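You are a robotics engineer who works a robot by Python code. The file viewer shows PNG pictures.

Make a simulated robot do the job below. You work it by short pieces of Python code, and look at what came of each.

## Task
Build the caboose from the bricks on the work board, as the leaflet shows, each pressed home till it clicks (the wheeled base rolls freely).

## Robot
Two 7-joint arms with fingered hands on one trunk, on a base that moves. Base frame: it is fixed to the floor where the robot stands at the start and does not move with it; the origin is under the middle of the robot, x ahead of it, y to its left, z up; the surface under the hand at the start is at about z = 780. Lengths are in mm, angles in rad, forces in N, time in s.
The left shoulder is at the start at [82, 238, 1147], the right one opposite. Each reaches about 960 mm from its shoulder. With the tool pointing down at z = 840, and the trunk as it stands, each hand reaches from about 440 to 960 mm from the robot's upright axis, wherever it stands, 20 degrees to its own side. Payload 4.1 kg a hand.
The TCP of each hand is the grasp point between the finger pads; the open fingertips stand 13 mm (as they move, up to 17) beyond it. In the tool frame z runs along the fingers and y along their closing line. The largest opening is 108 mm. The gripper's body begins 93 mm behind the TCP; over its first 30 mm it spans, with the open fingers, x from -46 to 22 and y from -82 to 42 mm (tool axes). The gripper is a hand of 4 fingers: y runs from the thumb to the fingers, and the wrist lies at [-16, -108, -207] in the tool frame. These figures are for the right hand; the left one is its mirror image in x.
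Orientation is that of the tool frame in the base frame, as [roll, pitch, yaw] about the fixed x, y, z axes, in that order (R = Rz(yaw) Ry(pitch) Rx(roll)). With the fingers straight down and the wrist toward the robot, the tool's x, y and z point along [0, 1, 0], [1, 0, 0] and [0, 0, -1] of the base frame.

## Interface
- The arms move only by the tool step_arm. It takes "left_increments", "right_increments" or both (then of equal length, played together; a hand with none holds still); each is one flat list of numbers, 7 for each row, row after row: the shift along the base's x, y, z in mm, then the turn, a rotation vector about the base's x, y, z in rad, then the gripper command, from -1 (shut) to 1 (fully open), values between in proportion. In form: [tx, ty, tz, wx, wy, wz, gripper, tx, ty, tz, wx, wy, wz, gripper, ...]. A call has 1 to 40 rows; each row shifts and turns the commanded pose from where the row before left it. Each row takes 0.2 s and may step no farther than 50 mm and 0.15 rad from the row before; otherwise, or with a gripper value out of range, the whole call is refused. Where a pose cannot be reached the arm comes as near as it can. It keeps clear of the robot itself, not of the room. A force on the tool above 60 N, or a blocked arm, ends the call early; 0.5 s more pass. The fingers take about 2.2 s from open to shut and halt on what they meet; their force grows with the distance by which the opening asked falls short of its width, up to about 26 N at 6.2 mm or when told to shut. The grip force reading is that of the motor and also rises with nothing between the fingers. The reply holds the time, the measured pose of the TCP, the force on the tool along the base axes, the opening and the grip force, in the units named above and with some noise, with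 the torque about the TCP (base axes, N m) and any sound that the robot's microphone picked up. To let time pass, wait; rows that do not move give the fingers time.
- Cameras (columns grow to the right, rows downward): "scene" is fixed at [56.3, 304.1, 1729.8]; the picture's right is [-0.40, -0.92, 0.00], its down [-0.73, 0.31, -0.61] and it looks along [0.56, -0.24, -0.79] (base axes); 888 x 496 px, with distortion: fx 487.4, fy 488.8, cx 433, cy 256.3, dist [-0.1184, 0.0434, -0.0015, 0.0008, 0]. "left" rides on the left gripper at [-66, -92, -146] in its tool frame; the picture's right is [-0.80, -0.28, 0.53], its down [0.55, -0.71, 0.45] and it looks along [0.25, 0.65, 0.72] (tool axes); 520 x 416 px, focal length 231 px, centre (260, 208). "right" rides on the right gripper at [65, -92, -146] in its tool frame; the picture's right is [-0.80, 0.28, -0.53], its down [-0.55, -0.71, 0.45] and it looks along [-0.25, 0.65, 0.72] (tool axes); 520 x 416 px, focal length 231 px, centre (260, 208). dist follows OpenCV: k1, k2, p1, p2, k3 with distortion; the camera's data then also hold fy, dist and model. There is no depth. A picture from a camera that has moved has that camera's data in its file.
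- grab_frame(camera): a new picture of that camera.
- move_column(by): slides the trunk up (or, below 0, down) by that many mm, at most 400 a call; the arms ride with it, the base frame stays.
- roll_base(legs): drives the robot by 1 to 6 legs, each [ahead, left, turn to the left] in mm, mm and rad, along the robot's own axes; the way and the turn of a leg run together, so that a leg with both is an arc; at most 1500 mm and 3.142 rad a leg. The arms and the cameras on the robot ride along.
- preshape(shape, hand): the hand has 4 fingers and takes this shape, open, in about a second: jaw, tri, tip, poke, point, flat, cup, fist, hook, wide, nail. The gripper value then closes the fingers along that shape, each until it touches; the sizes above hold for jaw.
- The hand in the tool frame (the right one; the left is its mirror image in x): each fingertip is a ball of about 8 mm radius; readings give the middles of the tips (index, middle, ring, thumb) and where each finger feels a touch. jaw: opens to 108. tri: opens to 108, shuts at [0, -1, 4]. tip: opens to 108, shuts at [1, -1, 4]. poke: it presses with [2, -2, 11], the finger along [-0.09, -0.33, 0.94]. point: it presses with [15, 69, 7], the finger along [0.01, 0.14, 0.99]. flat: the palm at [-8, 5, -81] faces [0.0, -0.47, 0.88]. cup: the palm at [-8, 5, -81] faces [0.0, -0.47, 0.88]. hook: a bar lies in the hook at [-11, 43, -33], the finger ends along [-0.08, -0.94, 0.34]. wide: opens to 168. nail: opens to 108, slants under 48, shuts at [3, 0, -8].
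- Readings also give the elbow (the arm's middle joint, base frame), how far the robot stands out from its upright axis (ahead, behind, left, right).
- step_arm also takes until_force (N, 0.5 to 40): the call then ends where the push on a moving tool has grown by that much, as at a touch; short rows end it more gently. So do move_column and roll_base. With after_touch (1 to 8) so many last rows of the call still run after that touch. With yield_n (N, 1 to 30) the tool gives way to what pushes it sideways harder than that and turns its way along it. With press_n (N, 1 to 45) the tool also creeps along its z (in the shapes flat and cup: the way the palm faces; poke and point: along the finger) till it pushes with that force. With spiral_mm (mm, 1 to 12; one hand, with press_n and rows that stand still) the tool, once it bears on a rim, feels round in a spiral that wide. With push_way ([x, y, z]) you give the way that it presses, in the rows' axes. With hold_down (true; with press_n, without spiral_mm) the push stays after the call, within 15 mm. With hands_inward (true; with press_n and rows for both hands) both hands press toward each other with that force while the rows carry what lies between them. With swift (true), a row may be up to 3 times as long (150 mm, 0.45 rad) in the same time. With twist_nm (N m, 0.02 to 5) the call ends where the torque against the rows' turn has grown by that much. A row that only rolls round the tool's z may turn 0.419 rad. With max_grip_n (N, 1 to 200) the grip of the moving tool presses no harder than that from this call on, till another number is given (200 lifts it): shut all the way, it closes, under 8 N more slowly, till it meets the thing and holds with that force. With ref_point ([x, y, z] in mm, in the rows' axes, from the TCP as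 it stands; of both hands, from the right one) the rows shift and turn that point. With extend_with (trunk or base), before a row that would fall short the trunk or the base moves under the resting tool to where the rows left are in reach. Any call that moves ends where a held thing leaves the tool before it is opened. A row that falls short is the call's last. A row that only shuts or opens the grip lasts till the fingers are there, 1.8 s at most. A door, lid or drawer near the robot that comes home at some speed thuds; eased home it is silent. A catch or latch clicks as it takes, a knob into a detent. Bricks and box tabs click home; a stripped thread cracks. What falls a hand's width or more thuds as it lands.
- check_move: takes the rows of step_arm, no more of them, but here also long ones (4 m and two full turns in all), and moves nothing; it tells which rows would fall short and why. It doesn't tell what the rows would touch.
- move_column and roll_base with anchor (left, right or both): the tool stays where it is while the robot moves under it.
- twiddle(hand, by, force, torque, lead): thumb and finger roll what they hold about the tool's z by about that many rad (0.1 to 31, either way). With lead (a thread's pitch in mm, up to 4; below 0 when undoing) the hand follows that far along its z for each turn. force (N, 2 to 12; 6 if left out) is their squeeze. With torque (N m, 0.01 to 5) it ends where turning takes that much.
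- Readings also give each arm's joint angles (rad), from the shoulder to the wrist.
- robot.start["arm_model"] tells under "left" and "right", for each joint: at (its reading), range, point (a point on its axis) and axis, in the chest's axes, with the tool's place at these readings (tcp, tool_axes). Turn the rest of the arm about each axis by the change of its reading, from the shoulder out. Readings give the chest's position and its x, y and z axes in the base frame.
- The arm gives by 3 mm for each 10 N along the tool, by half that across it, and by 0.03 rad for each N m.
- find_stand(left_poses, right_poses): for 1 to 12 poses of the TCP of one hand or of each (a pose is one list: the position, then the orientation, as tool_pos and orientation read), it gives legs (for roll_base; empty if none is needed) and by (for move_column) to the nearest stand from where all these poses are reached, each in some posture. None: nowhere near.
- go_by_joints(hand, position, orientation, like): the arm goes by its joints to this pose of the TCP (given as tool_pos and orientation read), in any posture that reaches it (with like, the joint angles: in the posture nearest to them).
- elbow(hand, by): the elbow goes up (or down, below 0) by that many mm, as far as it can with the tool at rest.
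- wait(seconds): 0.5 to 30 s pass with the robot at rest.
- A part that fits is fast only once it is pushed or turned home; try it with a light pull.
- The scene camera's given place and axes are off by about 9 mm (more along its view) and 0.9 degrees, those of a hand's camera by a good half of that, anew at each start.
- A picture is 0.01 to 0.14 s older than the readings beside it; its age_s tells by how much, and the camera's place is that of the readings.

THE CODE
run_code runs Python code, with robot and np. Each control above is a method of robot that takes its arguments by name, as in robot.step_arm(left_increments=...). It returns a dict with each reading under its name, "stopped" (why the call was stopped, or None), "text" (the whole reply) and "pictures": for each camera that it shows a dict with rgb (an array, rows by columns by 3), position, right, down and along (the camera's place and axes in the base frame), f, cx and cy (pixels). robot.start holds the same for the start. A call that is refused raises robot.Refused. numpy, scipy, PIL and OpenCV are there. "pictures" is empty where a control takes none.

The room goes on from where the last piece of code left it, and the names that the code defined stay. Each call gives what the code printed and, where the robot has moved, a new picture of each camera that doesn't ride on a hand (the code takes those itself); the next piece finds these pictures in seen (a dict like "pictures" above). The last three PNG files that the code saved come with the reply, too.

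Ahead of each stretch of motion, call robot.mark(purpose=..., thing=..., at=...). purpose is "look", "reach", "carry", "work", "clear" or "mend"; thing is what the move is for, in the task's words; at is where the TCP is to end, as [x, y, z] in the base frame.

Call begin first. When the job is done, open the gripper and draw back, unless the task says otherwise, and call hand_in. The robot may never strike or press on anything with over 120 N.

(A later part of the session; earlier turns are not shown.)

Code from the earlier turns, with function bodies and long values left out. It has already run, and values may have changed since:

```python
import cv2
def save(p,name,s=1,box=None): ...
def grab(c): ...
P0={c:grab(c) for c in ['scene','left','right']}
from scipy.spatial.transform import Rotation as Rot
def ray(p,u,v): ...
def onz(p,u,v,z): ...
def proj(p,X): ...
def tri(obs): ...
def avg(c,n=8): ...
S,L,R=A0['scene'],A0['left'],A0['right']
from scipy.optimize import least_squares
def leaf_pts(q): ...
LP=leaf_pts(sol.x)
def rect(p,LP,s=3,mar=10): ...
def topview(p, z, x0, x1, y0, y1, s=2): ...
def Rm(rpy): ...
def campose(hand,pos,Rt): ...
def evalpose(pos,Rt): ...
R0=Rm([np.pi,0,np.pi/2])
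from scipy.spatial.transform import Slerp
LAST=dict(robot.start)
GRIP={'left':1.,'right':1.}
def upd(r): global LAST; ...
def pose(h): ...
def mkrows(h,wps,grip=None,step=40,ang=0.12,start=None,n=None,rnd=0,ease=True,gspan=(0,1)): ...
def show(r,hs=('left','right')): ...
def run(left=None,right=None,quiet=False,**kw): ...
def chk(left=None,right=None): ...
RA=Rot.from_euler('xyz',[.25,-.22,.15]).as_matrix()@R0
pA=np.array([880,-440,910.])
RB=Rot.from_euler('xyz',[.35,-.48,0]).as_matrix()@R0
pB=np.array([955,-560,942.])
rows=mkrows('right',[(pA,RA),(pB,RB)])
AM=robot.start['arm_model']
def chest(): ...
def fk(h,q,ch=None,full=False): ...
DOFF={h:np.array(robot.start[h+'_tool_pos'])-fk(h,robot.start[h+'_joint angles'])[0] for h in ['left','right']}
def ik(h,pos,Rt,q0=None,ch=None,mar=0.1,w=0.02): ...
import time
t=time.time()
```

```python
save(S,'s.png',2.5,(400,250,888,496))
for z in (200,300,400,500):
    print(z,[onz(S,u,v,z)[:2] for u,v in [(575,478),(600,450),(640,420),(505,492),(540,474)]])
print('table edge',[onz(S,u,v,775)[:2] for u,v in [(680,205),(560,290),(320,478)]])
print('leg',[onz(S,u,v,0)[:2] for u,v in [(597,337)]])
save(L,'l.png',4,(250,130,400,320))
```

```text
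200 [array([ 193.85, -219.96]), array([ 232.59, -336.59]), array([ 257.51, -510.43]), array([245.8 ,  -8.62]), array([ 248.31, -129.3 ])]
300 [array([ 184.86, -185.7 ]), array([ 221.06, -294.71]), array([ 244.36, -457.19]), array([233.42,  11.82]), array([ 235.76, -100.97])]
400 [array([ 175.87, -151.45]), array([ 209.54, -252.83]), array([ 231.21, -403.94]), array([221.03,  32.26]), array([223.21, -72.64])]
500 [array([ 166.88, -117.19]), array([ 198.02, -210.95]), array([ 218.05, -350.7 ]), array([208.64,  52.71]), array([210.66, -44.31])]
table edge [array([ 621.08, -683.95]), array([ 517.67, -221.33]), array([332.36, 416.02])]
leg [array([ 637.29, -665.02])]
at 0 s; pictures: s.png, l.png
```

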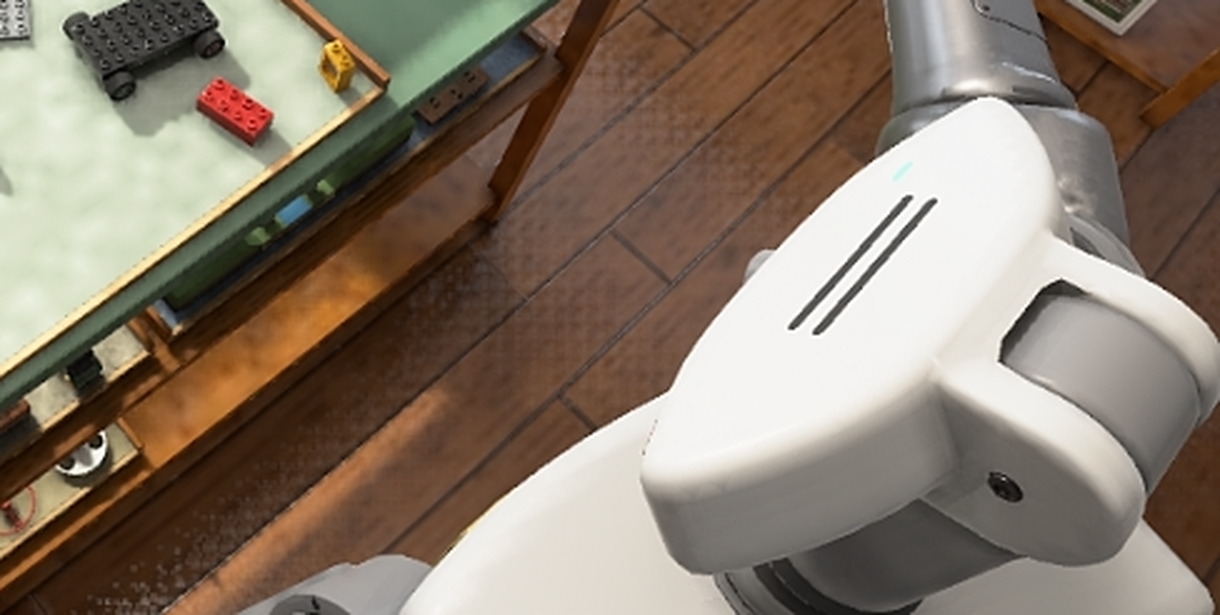

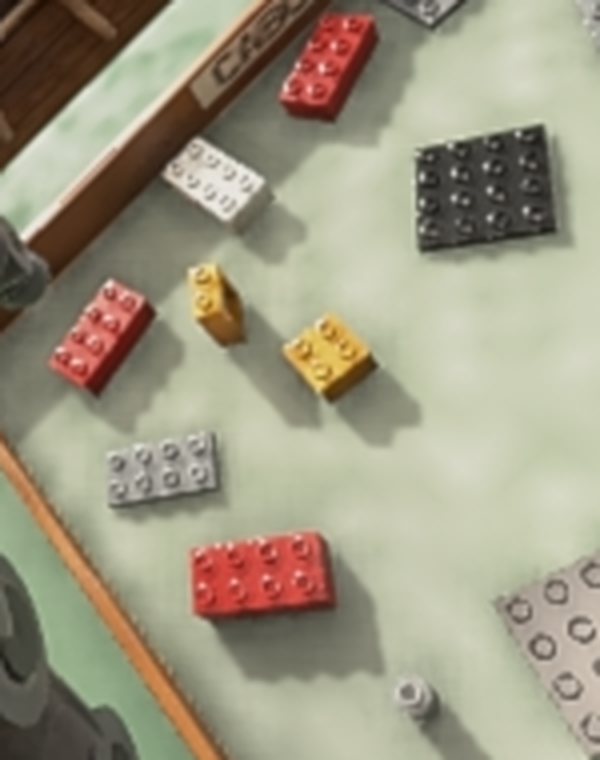

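```python
rng=np.random.default_rng(1);rg=np.array(AM['right']['range'])
HP=np.array([[9,69,12],[-28,70,8],[-7,-69,10],[20,78,-30],[-45,78,-30],[65,-92,-146],[85,-92,-130],[-16,-108,-207]],float)
def score(q,sel):
    if (q<rg[:,0]+.15).any() or (q>rg[:,1]-.15).any() or q[3]<.45: return -10,None
    p,Rt=fk('right',q);p=p+DOFF['right']
    o,c1,c2=evalpose(p,Rt);v=np.array([o[k] for k in sel])
    tilt=np.arccos(-Rt[2,2])
    return v.min()+.3*v.mean()-max(0,45-c1)*.05-max(0,45-c2)*.05-max(0,tilt-.9),(p,Rt,o,c1,c2)
res={}
for br,q0 in [('A',[1.2,1.0,-1.0,.9,-1.6,.6,-2.5]),('B',[1.1,.8,-.57,.75,1.46,-.9,-.24])]:
  for sel in [(3,4,7,8,10,11,12),(2,3,5,6,9,10)]:
    best=(-99,None,None)
    for rs in range(3):
        q=np.array(q0);s,inf=score(q,sel)
        for it in range(900):
            qn=q+rng.normal(size=7)*rng.choice([.2,.08,.03])*(rng.random(7)<.6)
            if (br=='A')!=(qn[5]>0): continue
            sn,infn=score(qn,sel)
            if sn>s: q,s,inf=qn,sn,infn
        if s>best[0]: best=(s,q,inf)
    s,q,inf=best;res[br,sel]=best
    print(br,sel,q,inf[0],Rot.from_matrix(inf[1]@R0.T).as_euler('xyz'),np.array(list(inf[2].values())),round(inf[3]),round(inf[4]))
```

```text
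A (3, 4, 7, 8, 10, 11, 12) [ 0.99  1.07 -0.95  0.78 -1.56  0.64 -2.53] [ 835.98 -485.69  879.64] [ 0.54  0.   -0.62] [0.   0.   1.16 0.9  0.   0.   0.98 0.79 0.   1.   0.83 0.68] 100 78
A (2, 3, 5, 6, 9, 10) [ 1.04  0.95 -0.97  0.86 -1.64  0.63 -2.56] [ 854.31 -358.13  871.3 ] [ 0.51 -0.04 -0.4 ] [0.   1.15 0.93 0.76 1.19 1.   0.82 0.   0.99 0.85 0.   0.  ] 46 74
B (3, 4, 7, 8, 10, 11, 12) [ 0.97  0.83 -0.48  0.54  1.83 -0.57  0.03] [ 882.16 -525.54  863.96] [ 0.89 -0.17 -0.54] [0.   0.   0.92 0.8  0.   0.   0.92 0.8  0.   1.04 0.91 0.8 ] 69 60
code9:8: RuntimeWarning: invalid value encountered in arccos
  tilt=np.arccos(-Rt[2,2])
B (2, 3, 5, 6, 9, 10) [ 1.15  0.77 -0.64  0.61  1.5  -0.84 -0.26] [ 890.83 -439.94  898.65] [ 0.24 -0.22  0.12] [0.   0.99 0.89 0.   1.03 0.93 0.   0.   0.96 0.88 0.8  0.  ] 46 93
at 0 s; pictures: none, as the robot has not moved
```

```python
RA=Rot.from_euler('xyz',[.51,-.04,-.42]).as_matrix()@R0;pA=np.array([846,-360,874.])
RB=Rot.from_euler('xyz',[.54,0,-.62]).as_matrix()@R0;pB=np.array([838,-486,878.])
print(evalpose(pA,RA));print(evalpose(pB,RB))
rows=mkrows('right',[(pA,RA),(pB,RB)]);print(len(rows))
r=chk(right=rows)
```

```text
({1: 0, 2: np.float64(1.1297477852064417), 3: np.float64(0.9089446202966441), 4: np.float64(0.736967082661917), 5: np.float64(1.1746073866286424), 6: np.float64(0.9806119361728378), 7: np.float64(0.7992592549009387), 8: 0, 9: np.float64(0.9800996434611959), 10: np.float64(0.8366231892964362), 11: 0, 12: 0}, np.float64(54.85042743558598), np.float64(76.1648529517089))
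({1: 0, 2: 0, 3: np.float64(1.1778149457269207), 4: np.float64(0.9126635092469022), 5: 0, 6: 0, 7: np.float64(0.9916950085698071), 8: np.float64(0.7923456767020532), 9: 0, 10: 0, 11: np.float64(0.8361269270383405), 12: np.float64(0.6854168867713686)}, np.float64(97.96653615777682), np.float64(76.74252278280221))
15
every row is in reach
right fingertips at the last pose, as now bent (base frame): [[892.0, -516.0, 880.0], [884.0, -529.0, 870.0], [874.0, -544.0, 864.0], [785.0, -457.0, 873.0]]
at 0 s; pictures: scene
```

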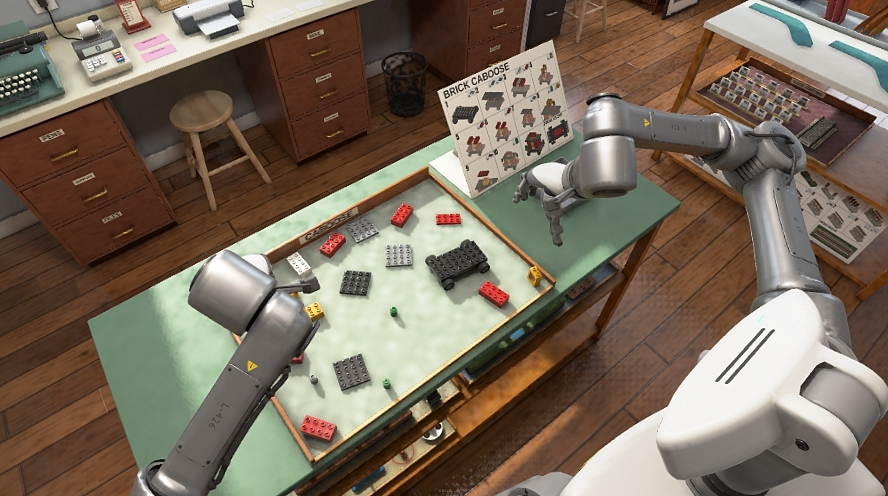

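```python
robot.mark(purpose='look',thing='leaflet',at=[float(x) for x in pA])
r=run(right=mkrows('right',[(pA,RA)]))
print(r['text'])
VA=avg('right',16);SA=avg('scene',8)
save(VA,'r.png',2);save(rect(VA,LP,3.5),'s.png')
```

```text
t 3.5 stopped: None
  right pos [847.9, -361.0, 874.9] ori [3.097, -0.509, 1.175] F [0.2, 0.9, 0.6] T [-0.02, 0.03, 0.0] w 107.6 gf 0.2
   right joints allow a turn about the tool's z of : [1.222, -0.175]
time: 3.5
left_tool_pos: [539.3, 377.8, 1078.1]
left_orientation: [-3.138, 0.001, 1.57]
left_wrist_force: [0.1, -0.1, 0.8]
left_ft_torque: [0.05, -0.01, 0.01]
left_grip_width: 107.6
left_grip_force: 0.1
left_shape: jaw
left_fingertips: [[-9.0, 60.1, 4.3], [10.1, 61.7, 4.2], [27.5, 61.4, -0.6], [6.9, -60.4, 2.3]]
left_joint angles: [0.586, 1.349, -0.077, 2.328, 1.257, -1.649, 0.911]
left_elbow: [216.0, 594.7, 1106.2]
right_tool_pos: [847.9, -361.0, 874.9]
right_orientation: [3.097, -0.509, 1.175]
right_wrist_force: [0.2, 0.9, 0.6]
right_ft_torque: [-0.02, 0.03, 0.0]
right_grip_width: 107.6
right_grip_force: 0.2
right_shape: jaw
right_fingertips: [[9.5, 61.4, 4.8], [-9.2, 62.2, 4.7], [-27.8, 61.8, 0.0], [-6.6, -61.1, 2.4]]
right_joint angles: [0.97, 0.93, -0.768, 0.915, -1.833, 0.717, -2.505]
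right_elbow: [367.3, -481.5, 1059.0]
right joints allow a turn about the tool's z of: [1.222, -0.175]
trunk travel left (down, up): [-650.0, 290.0]
robot x, y, heading: [-2.7, 1.4, 0.0]
stands out: [920.0, 289.0, 677.0, 565.0]
chest position: [4.7, 1.1, 1142.7]
chest axes: [[1.0, 0.0, -0.004], [0.0, 1.0, -0.0002], [0.004, 0.0002, 1.0]]
at 4 s; pictures: scene, r.png, s.png
```

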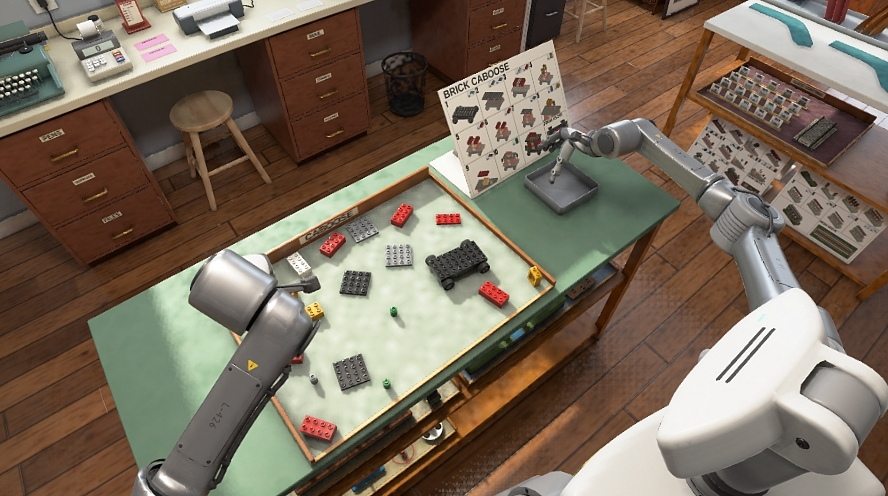

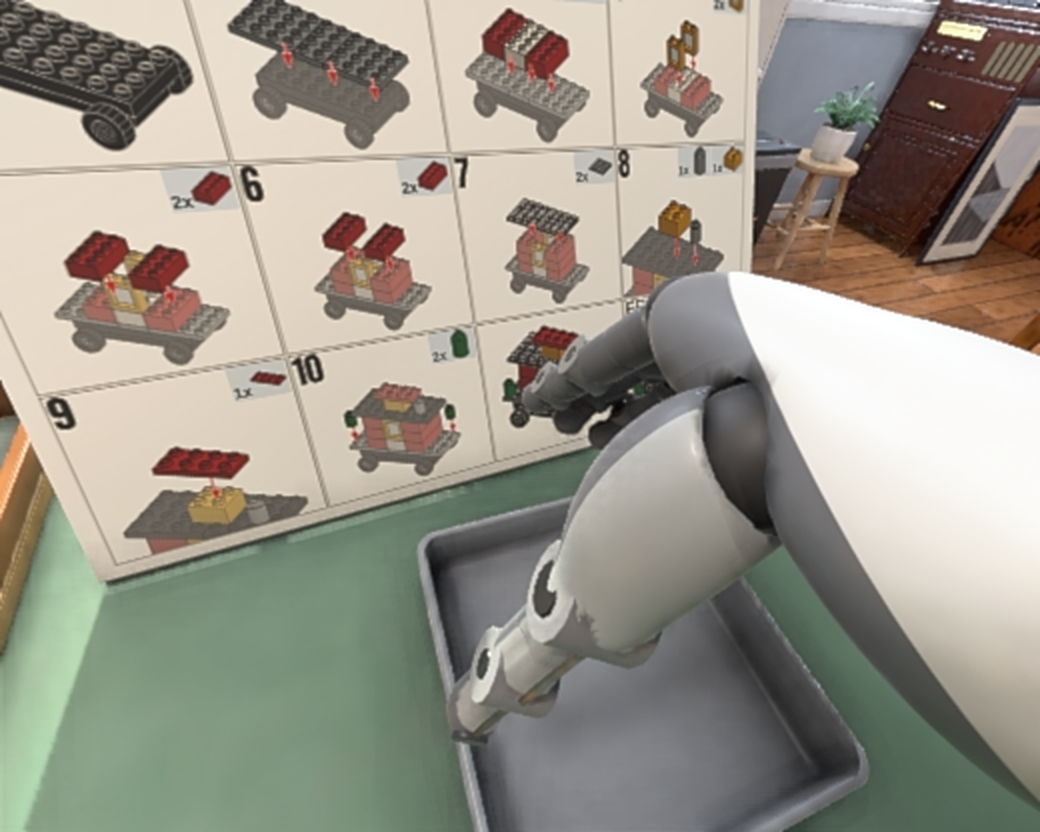

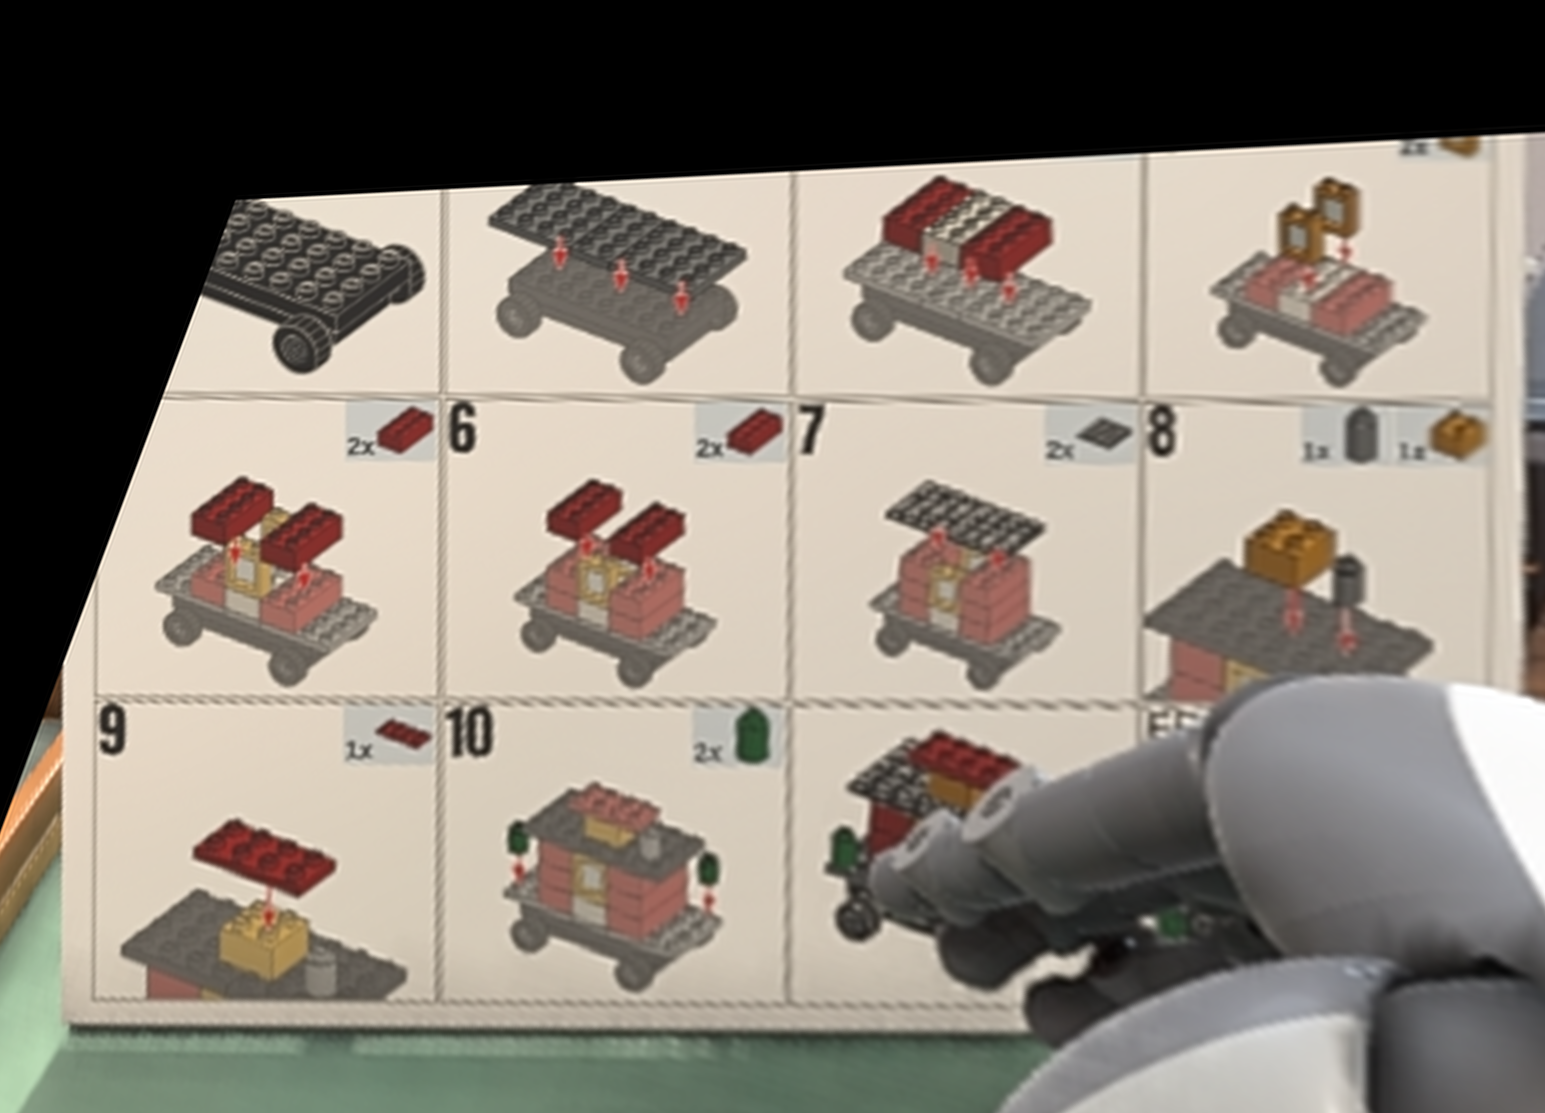

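```python
def score(q,sel):
    if (q<rg[:,0]+.25).any() or (q>rg[:,1]-.25).any() or q[3]<.55: return -10,None
    p,Rt=fk('right',q);p=p+DOFF['right']
    o,c1,c2=evalpose(p,Rt);v=np.array([o[k] for k in sel])
    return v.min()+.3*v.mean()-max(0,50-c1)*.05-max(0,68-c2)*.05-.3*Rot.from_matrix(Rt@RA.T).magnitude(),(p,Rt,o,c1,c2)
sel=(8,11,12);q=ik('right',pB,RB)[0];s,inf=score(q,sel)
for it in range(3000):
    qn=q+rng.normal(size=7)*rng.choice([.15,.06,.02])*(rng.random(7)<.6)
    sn,infn=score(qn,sel)
    if sn>s: q,s,inf=qn,sn,infn
print(q,inf[0],Rot.from_matrix(inf[1]@R0.T).as_euler('xyz'),np.array(list(inf[2].values())),round(inf[3]),round(inf[4]))
pB,RB=inf[0],inf[1]
r=chk(right=mkrows('right',[(pB,RB)]))
```

```text
[ 0.9   1.09 -0.69  0.8  -1.9   0.83 -2.69] [ 791.35 -562.07  862.23] [ 0.24 -0.04 -0.55] [0.   0.   0.   0.   0.   0.   0.   0.95 0.   0.   1.06 0.82] 144 68
every row is in reach
right fingertips at the last pose, as now bent (base frame): [[846.0, -587.0, 863.0], [837.0, -603.0, 858.0], [827.0, -619.0, 858.0], [733.0, -537.0, 856.0]]
at 4 s; pictures: scene
```

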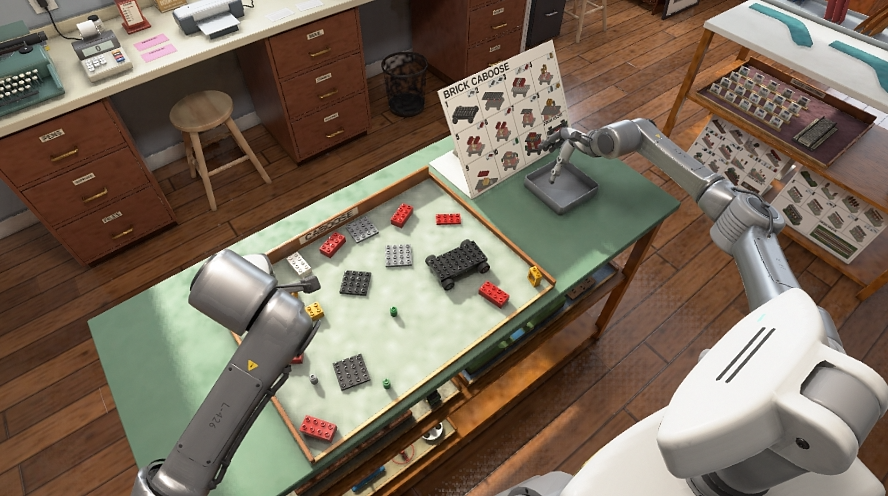

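```python
X,e=tri([(SA,524.5,175),(VA,211,272)]);print('tray corner',X,e)
X2,e=tri([(SA,598,186),(VA,432,386)]);print('tray corner',X2,e)
assert X[2]<825
robot.mark(purpose='look',thing='leaflet',at=[float(x) for x in pB])
r=run(right=mkrows('right',[(pB,RB)]))
VB=avg('right',24);SB=avg('scene',8)
save(VB,'r.png',2)
im=rect(VB,LP,6);save(im,'s.png',1,(1300,650,2650,1850))
```

```text
tray corner [ 870.7  -319.36  805.28] [3.9, 3.9]
tray corner [ 758.19 -498.11  795.86] [3.8, 3.8]
t 5.4 stopped: None
  right pos [788.4, -566.5, 861.8] ori [3.105, -0.239, 1.027] F [-1.0, -0.1, 0.3] T [-0.03, -0.03, -0.01] w 107.6 gf 0.1
   right joints allow a turn about the tool's z of : [1.047, -0.175]
at 5 s; pictures: scene, r.png, s.png
```

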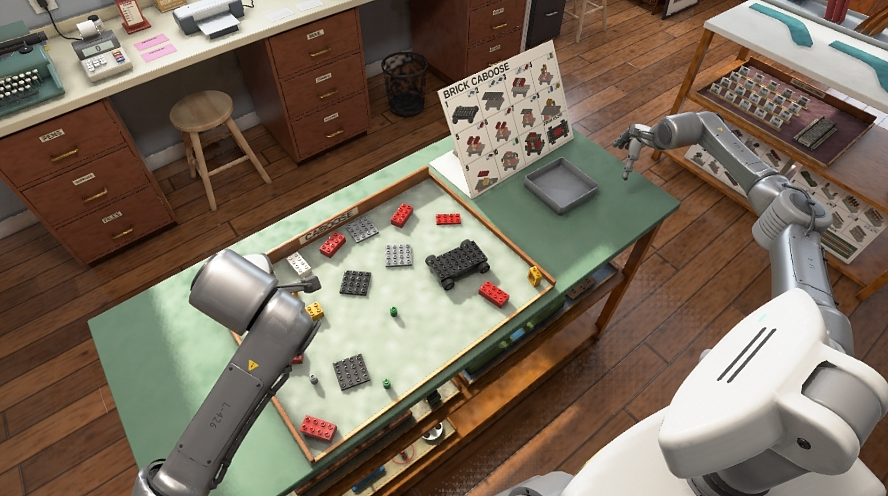

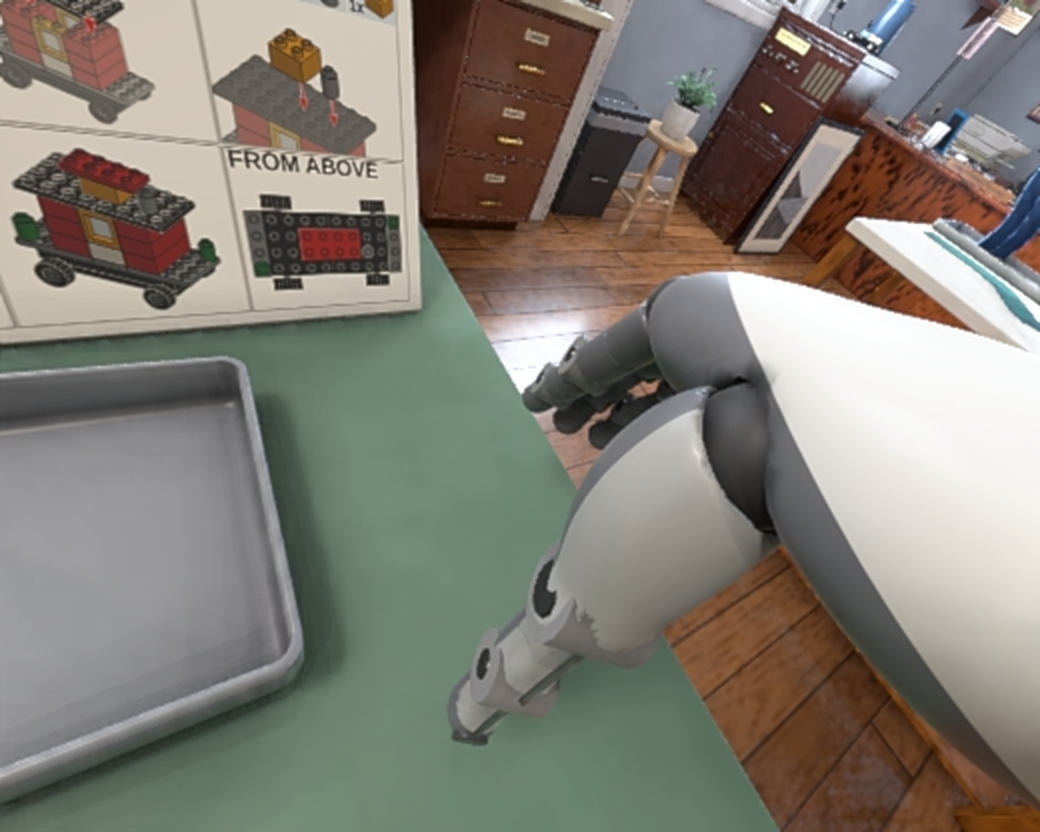

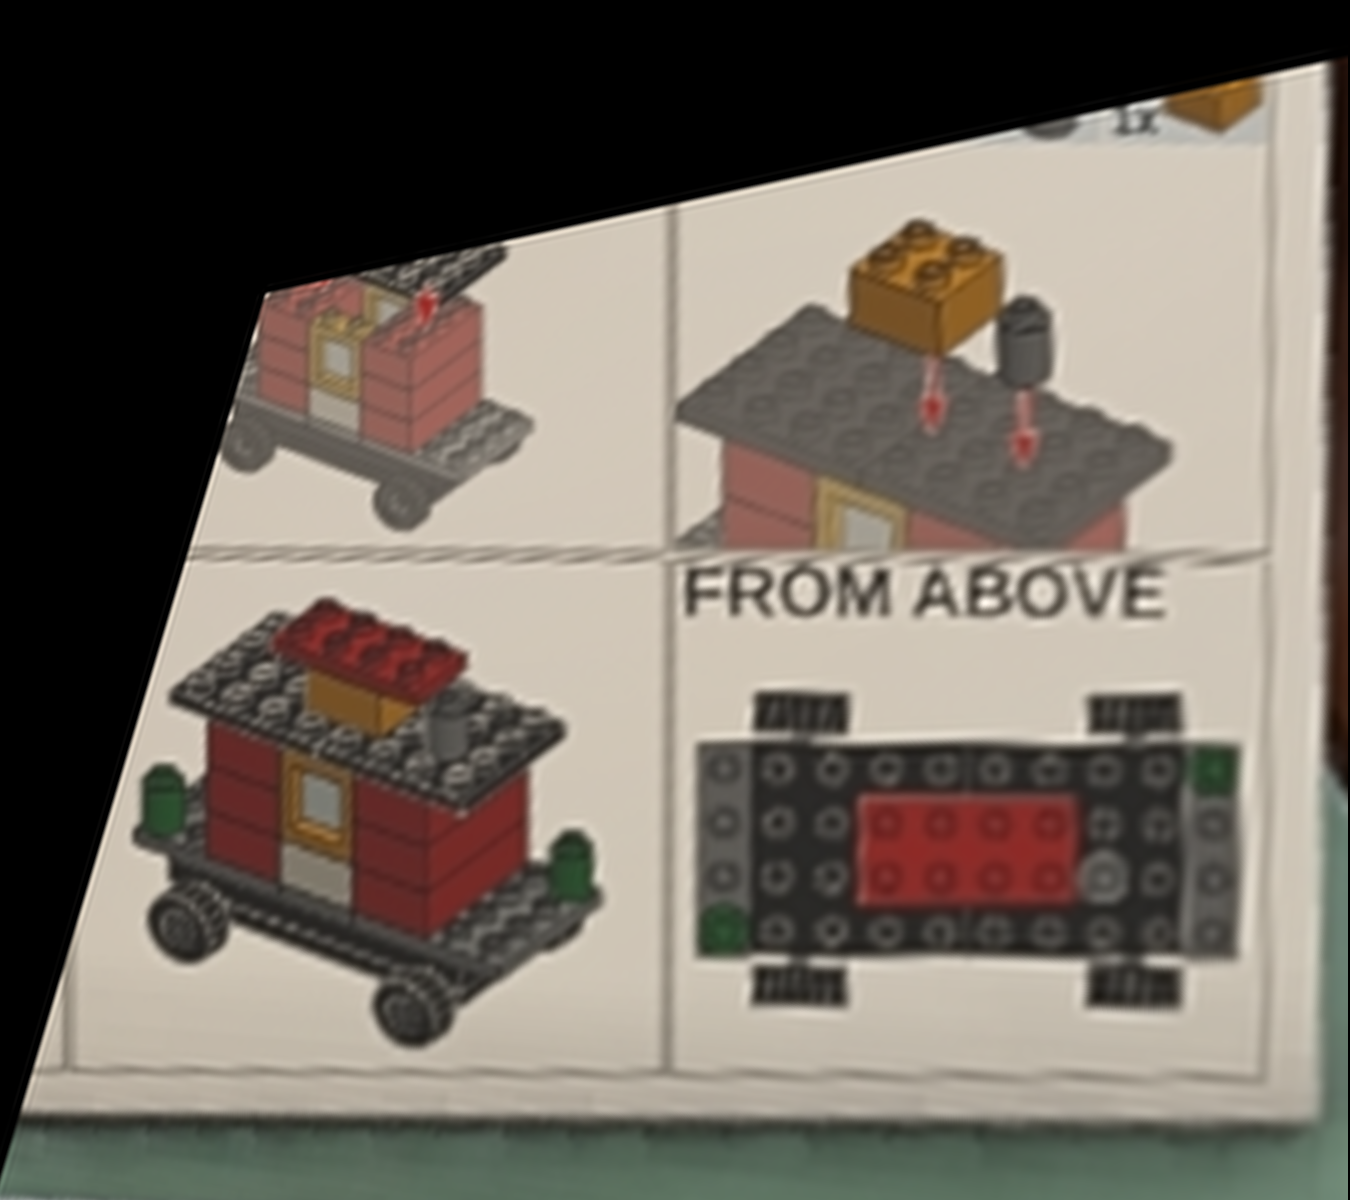

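```python
im=rect(VA,LP,8);save(im,'s.png',1,(1000,350,3450,950))
for i in range(4):
    r=robot.grab_frame(camera='right');print(r['pictures']['right']['position'],r['pictures']['right']['along'],{k:v for k,v in r.items() if k not in('pictures',)} if i==0 else '')
print(fk('right',LAST['right_joint angles'])[0],LAST['right_tool_pos'],LAST['chest position'],LAST['chest axes'])
print(Rm(LAST['right_orientation']).T@(VB['position']-LAST['right_tool_pos']))
import os;print(os.cpu_count())
```

```text
[ 720.5 -492.5 1017.1] [ 0.54 -0.41 -0.73] {'stopped': None, 'text': 'taken', 'taken': ''}
[ 720.5 -492.5 1017.1] [ 0.54 -0.41 -0.73] 
[ 720.5 -492.5 1017.1] [ 0.54 -0.41 -0.73] 
[ 720.5 -492.5 1017.1] [ 0.54 -0.41 -0.73] 
[ 785.11 -566.22  864.16] [788.4, -566.5, 861.8] [4.4, 0.6, 1142.7] [[1.0, 0.0, -0.0037], [0.0, 1.0, 0.0003], [0.0037, -0.0003, 1.0]]
[  64.16  -91.05 -147.64]
2
at 5 s; pictures: none, as the robot has not moved
```

```python
print(grab('left')['position'],LAST['left_tool_pos'],P0['left']['position'],robot.start['left_tool_pos'])
for i in range(2):
    r=upd(robot.wait(seconds=0.5));p=grab('right');pl=grab('left')
    print(r['right_tool_pos'],r['right_orientation'],p['position'],repr(p['along'].tolist()),Rm(r['right_orientation']).T@(p['position']-r['right_tool_pos']),r['left_tool_pos'],pl['position'],r['chest position'])
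save(im,'z1.png',1,(1000,350,2650,950))
```

```text
[ 448.5  311.9 1224.7] [539.3, 377.3, 1078.3] [ 448.1  312.7 1224.9] [539.2, 379.3, 1078.1]
[788.7, -566.5, 861.3] [3.105, -0.239, 1.027] [ 720.8 -492.4 1016.6] [0.5394, -0.4156, -0.7324] [  64.24  -91.1  -147.62] [539.4, 377.0, 1078.9] [ 448.6  311.9 1224.7] [3.8, -1.0, 1142.8]
[788.8, -566.5, 861.4] [3.105, -0.239, 1.027] [ 720.9 -492.3 1016.6] [0.5395, -0.4155, -0.7323] [  64.3   -91.16 -147.51] [539.4, 377.1, 1078.9] [ 448.6  311.9 1224.7] [3.9, -0.9, 1142.8]
at 6 s; pictures: scene, z1.png
```

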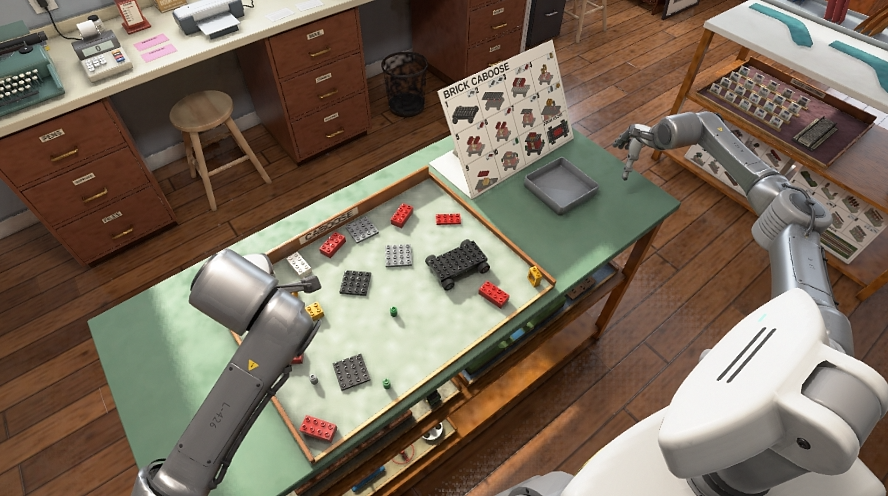

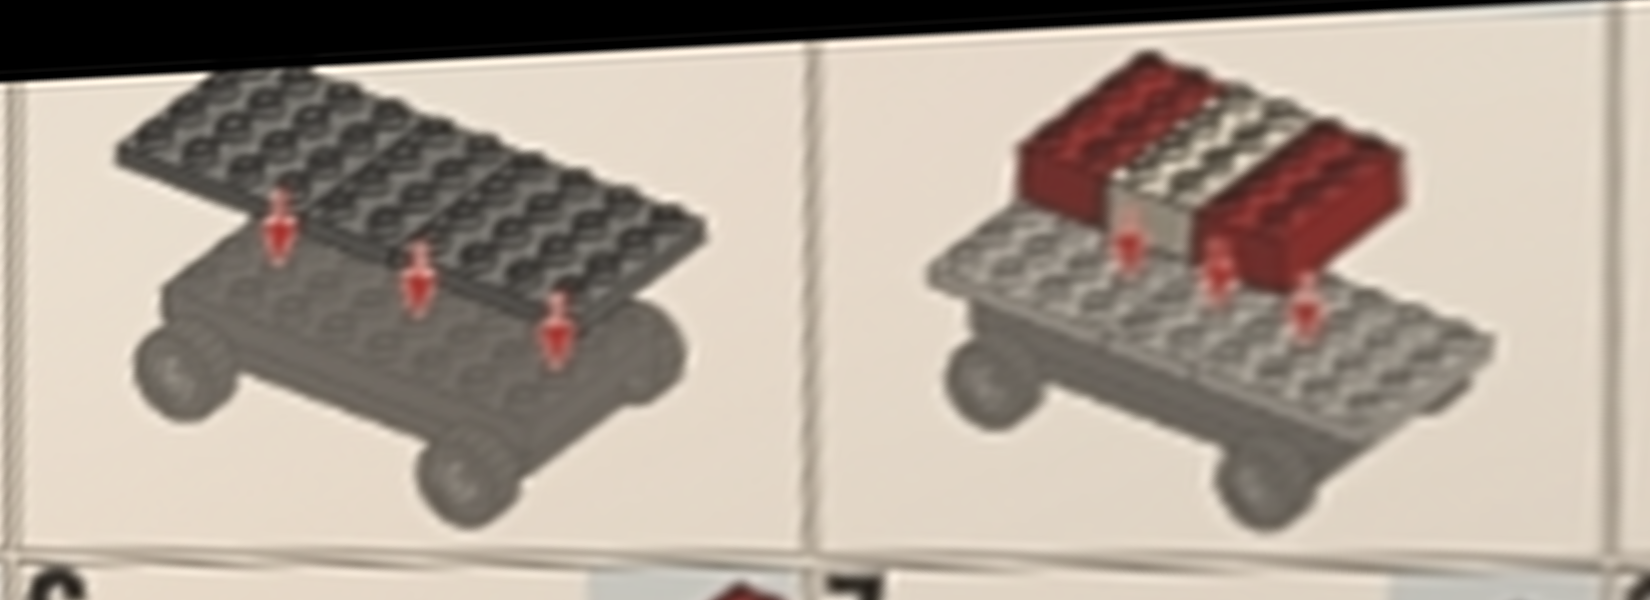

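```python
import shutil,importlib,sys
print(sys.version,[ (m,importlib.util.find_spec(m) is not None) for m in ['numba','matplotlib','skimage']],shutil.which('gcc'),cv2.__version__)
save(R,'z1.png',7,(105,165,225,260))
save(SB,'z2.png',10,(415,230,505,300))
save(R,'z3.png',10,(130,245,240,330))
```

```text
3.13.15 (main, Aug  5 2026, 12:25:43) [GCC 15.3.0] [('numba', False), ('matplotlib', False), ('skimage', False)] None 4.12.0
at 6 s; pictures: z1.png, z2.png, z3.png
```

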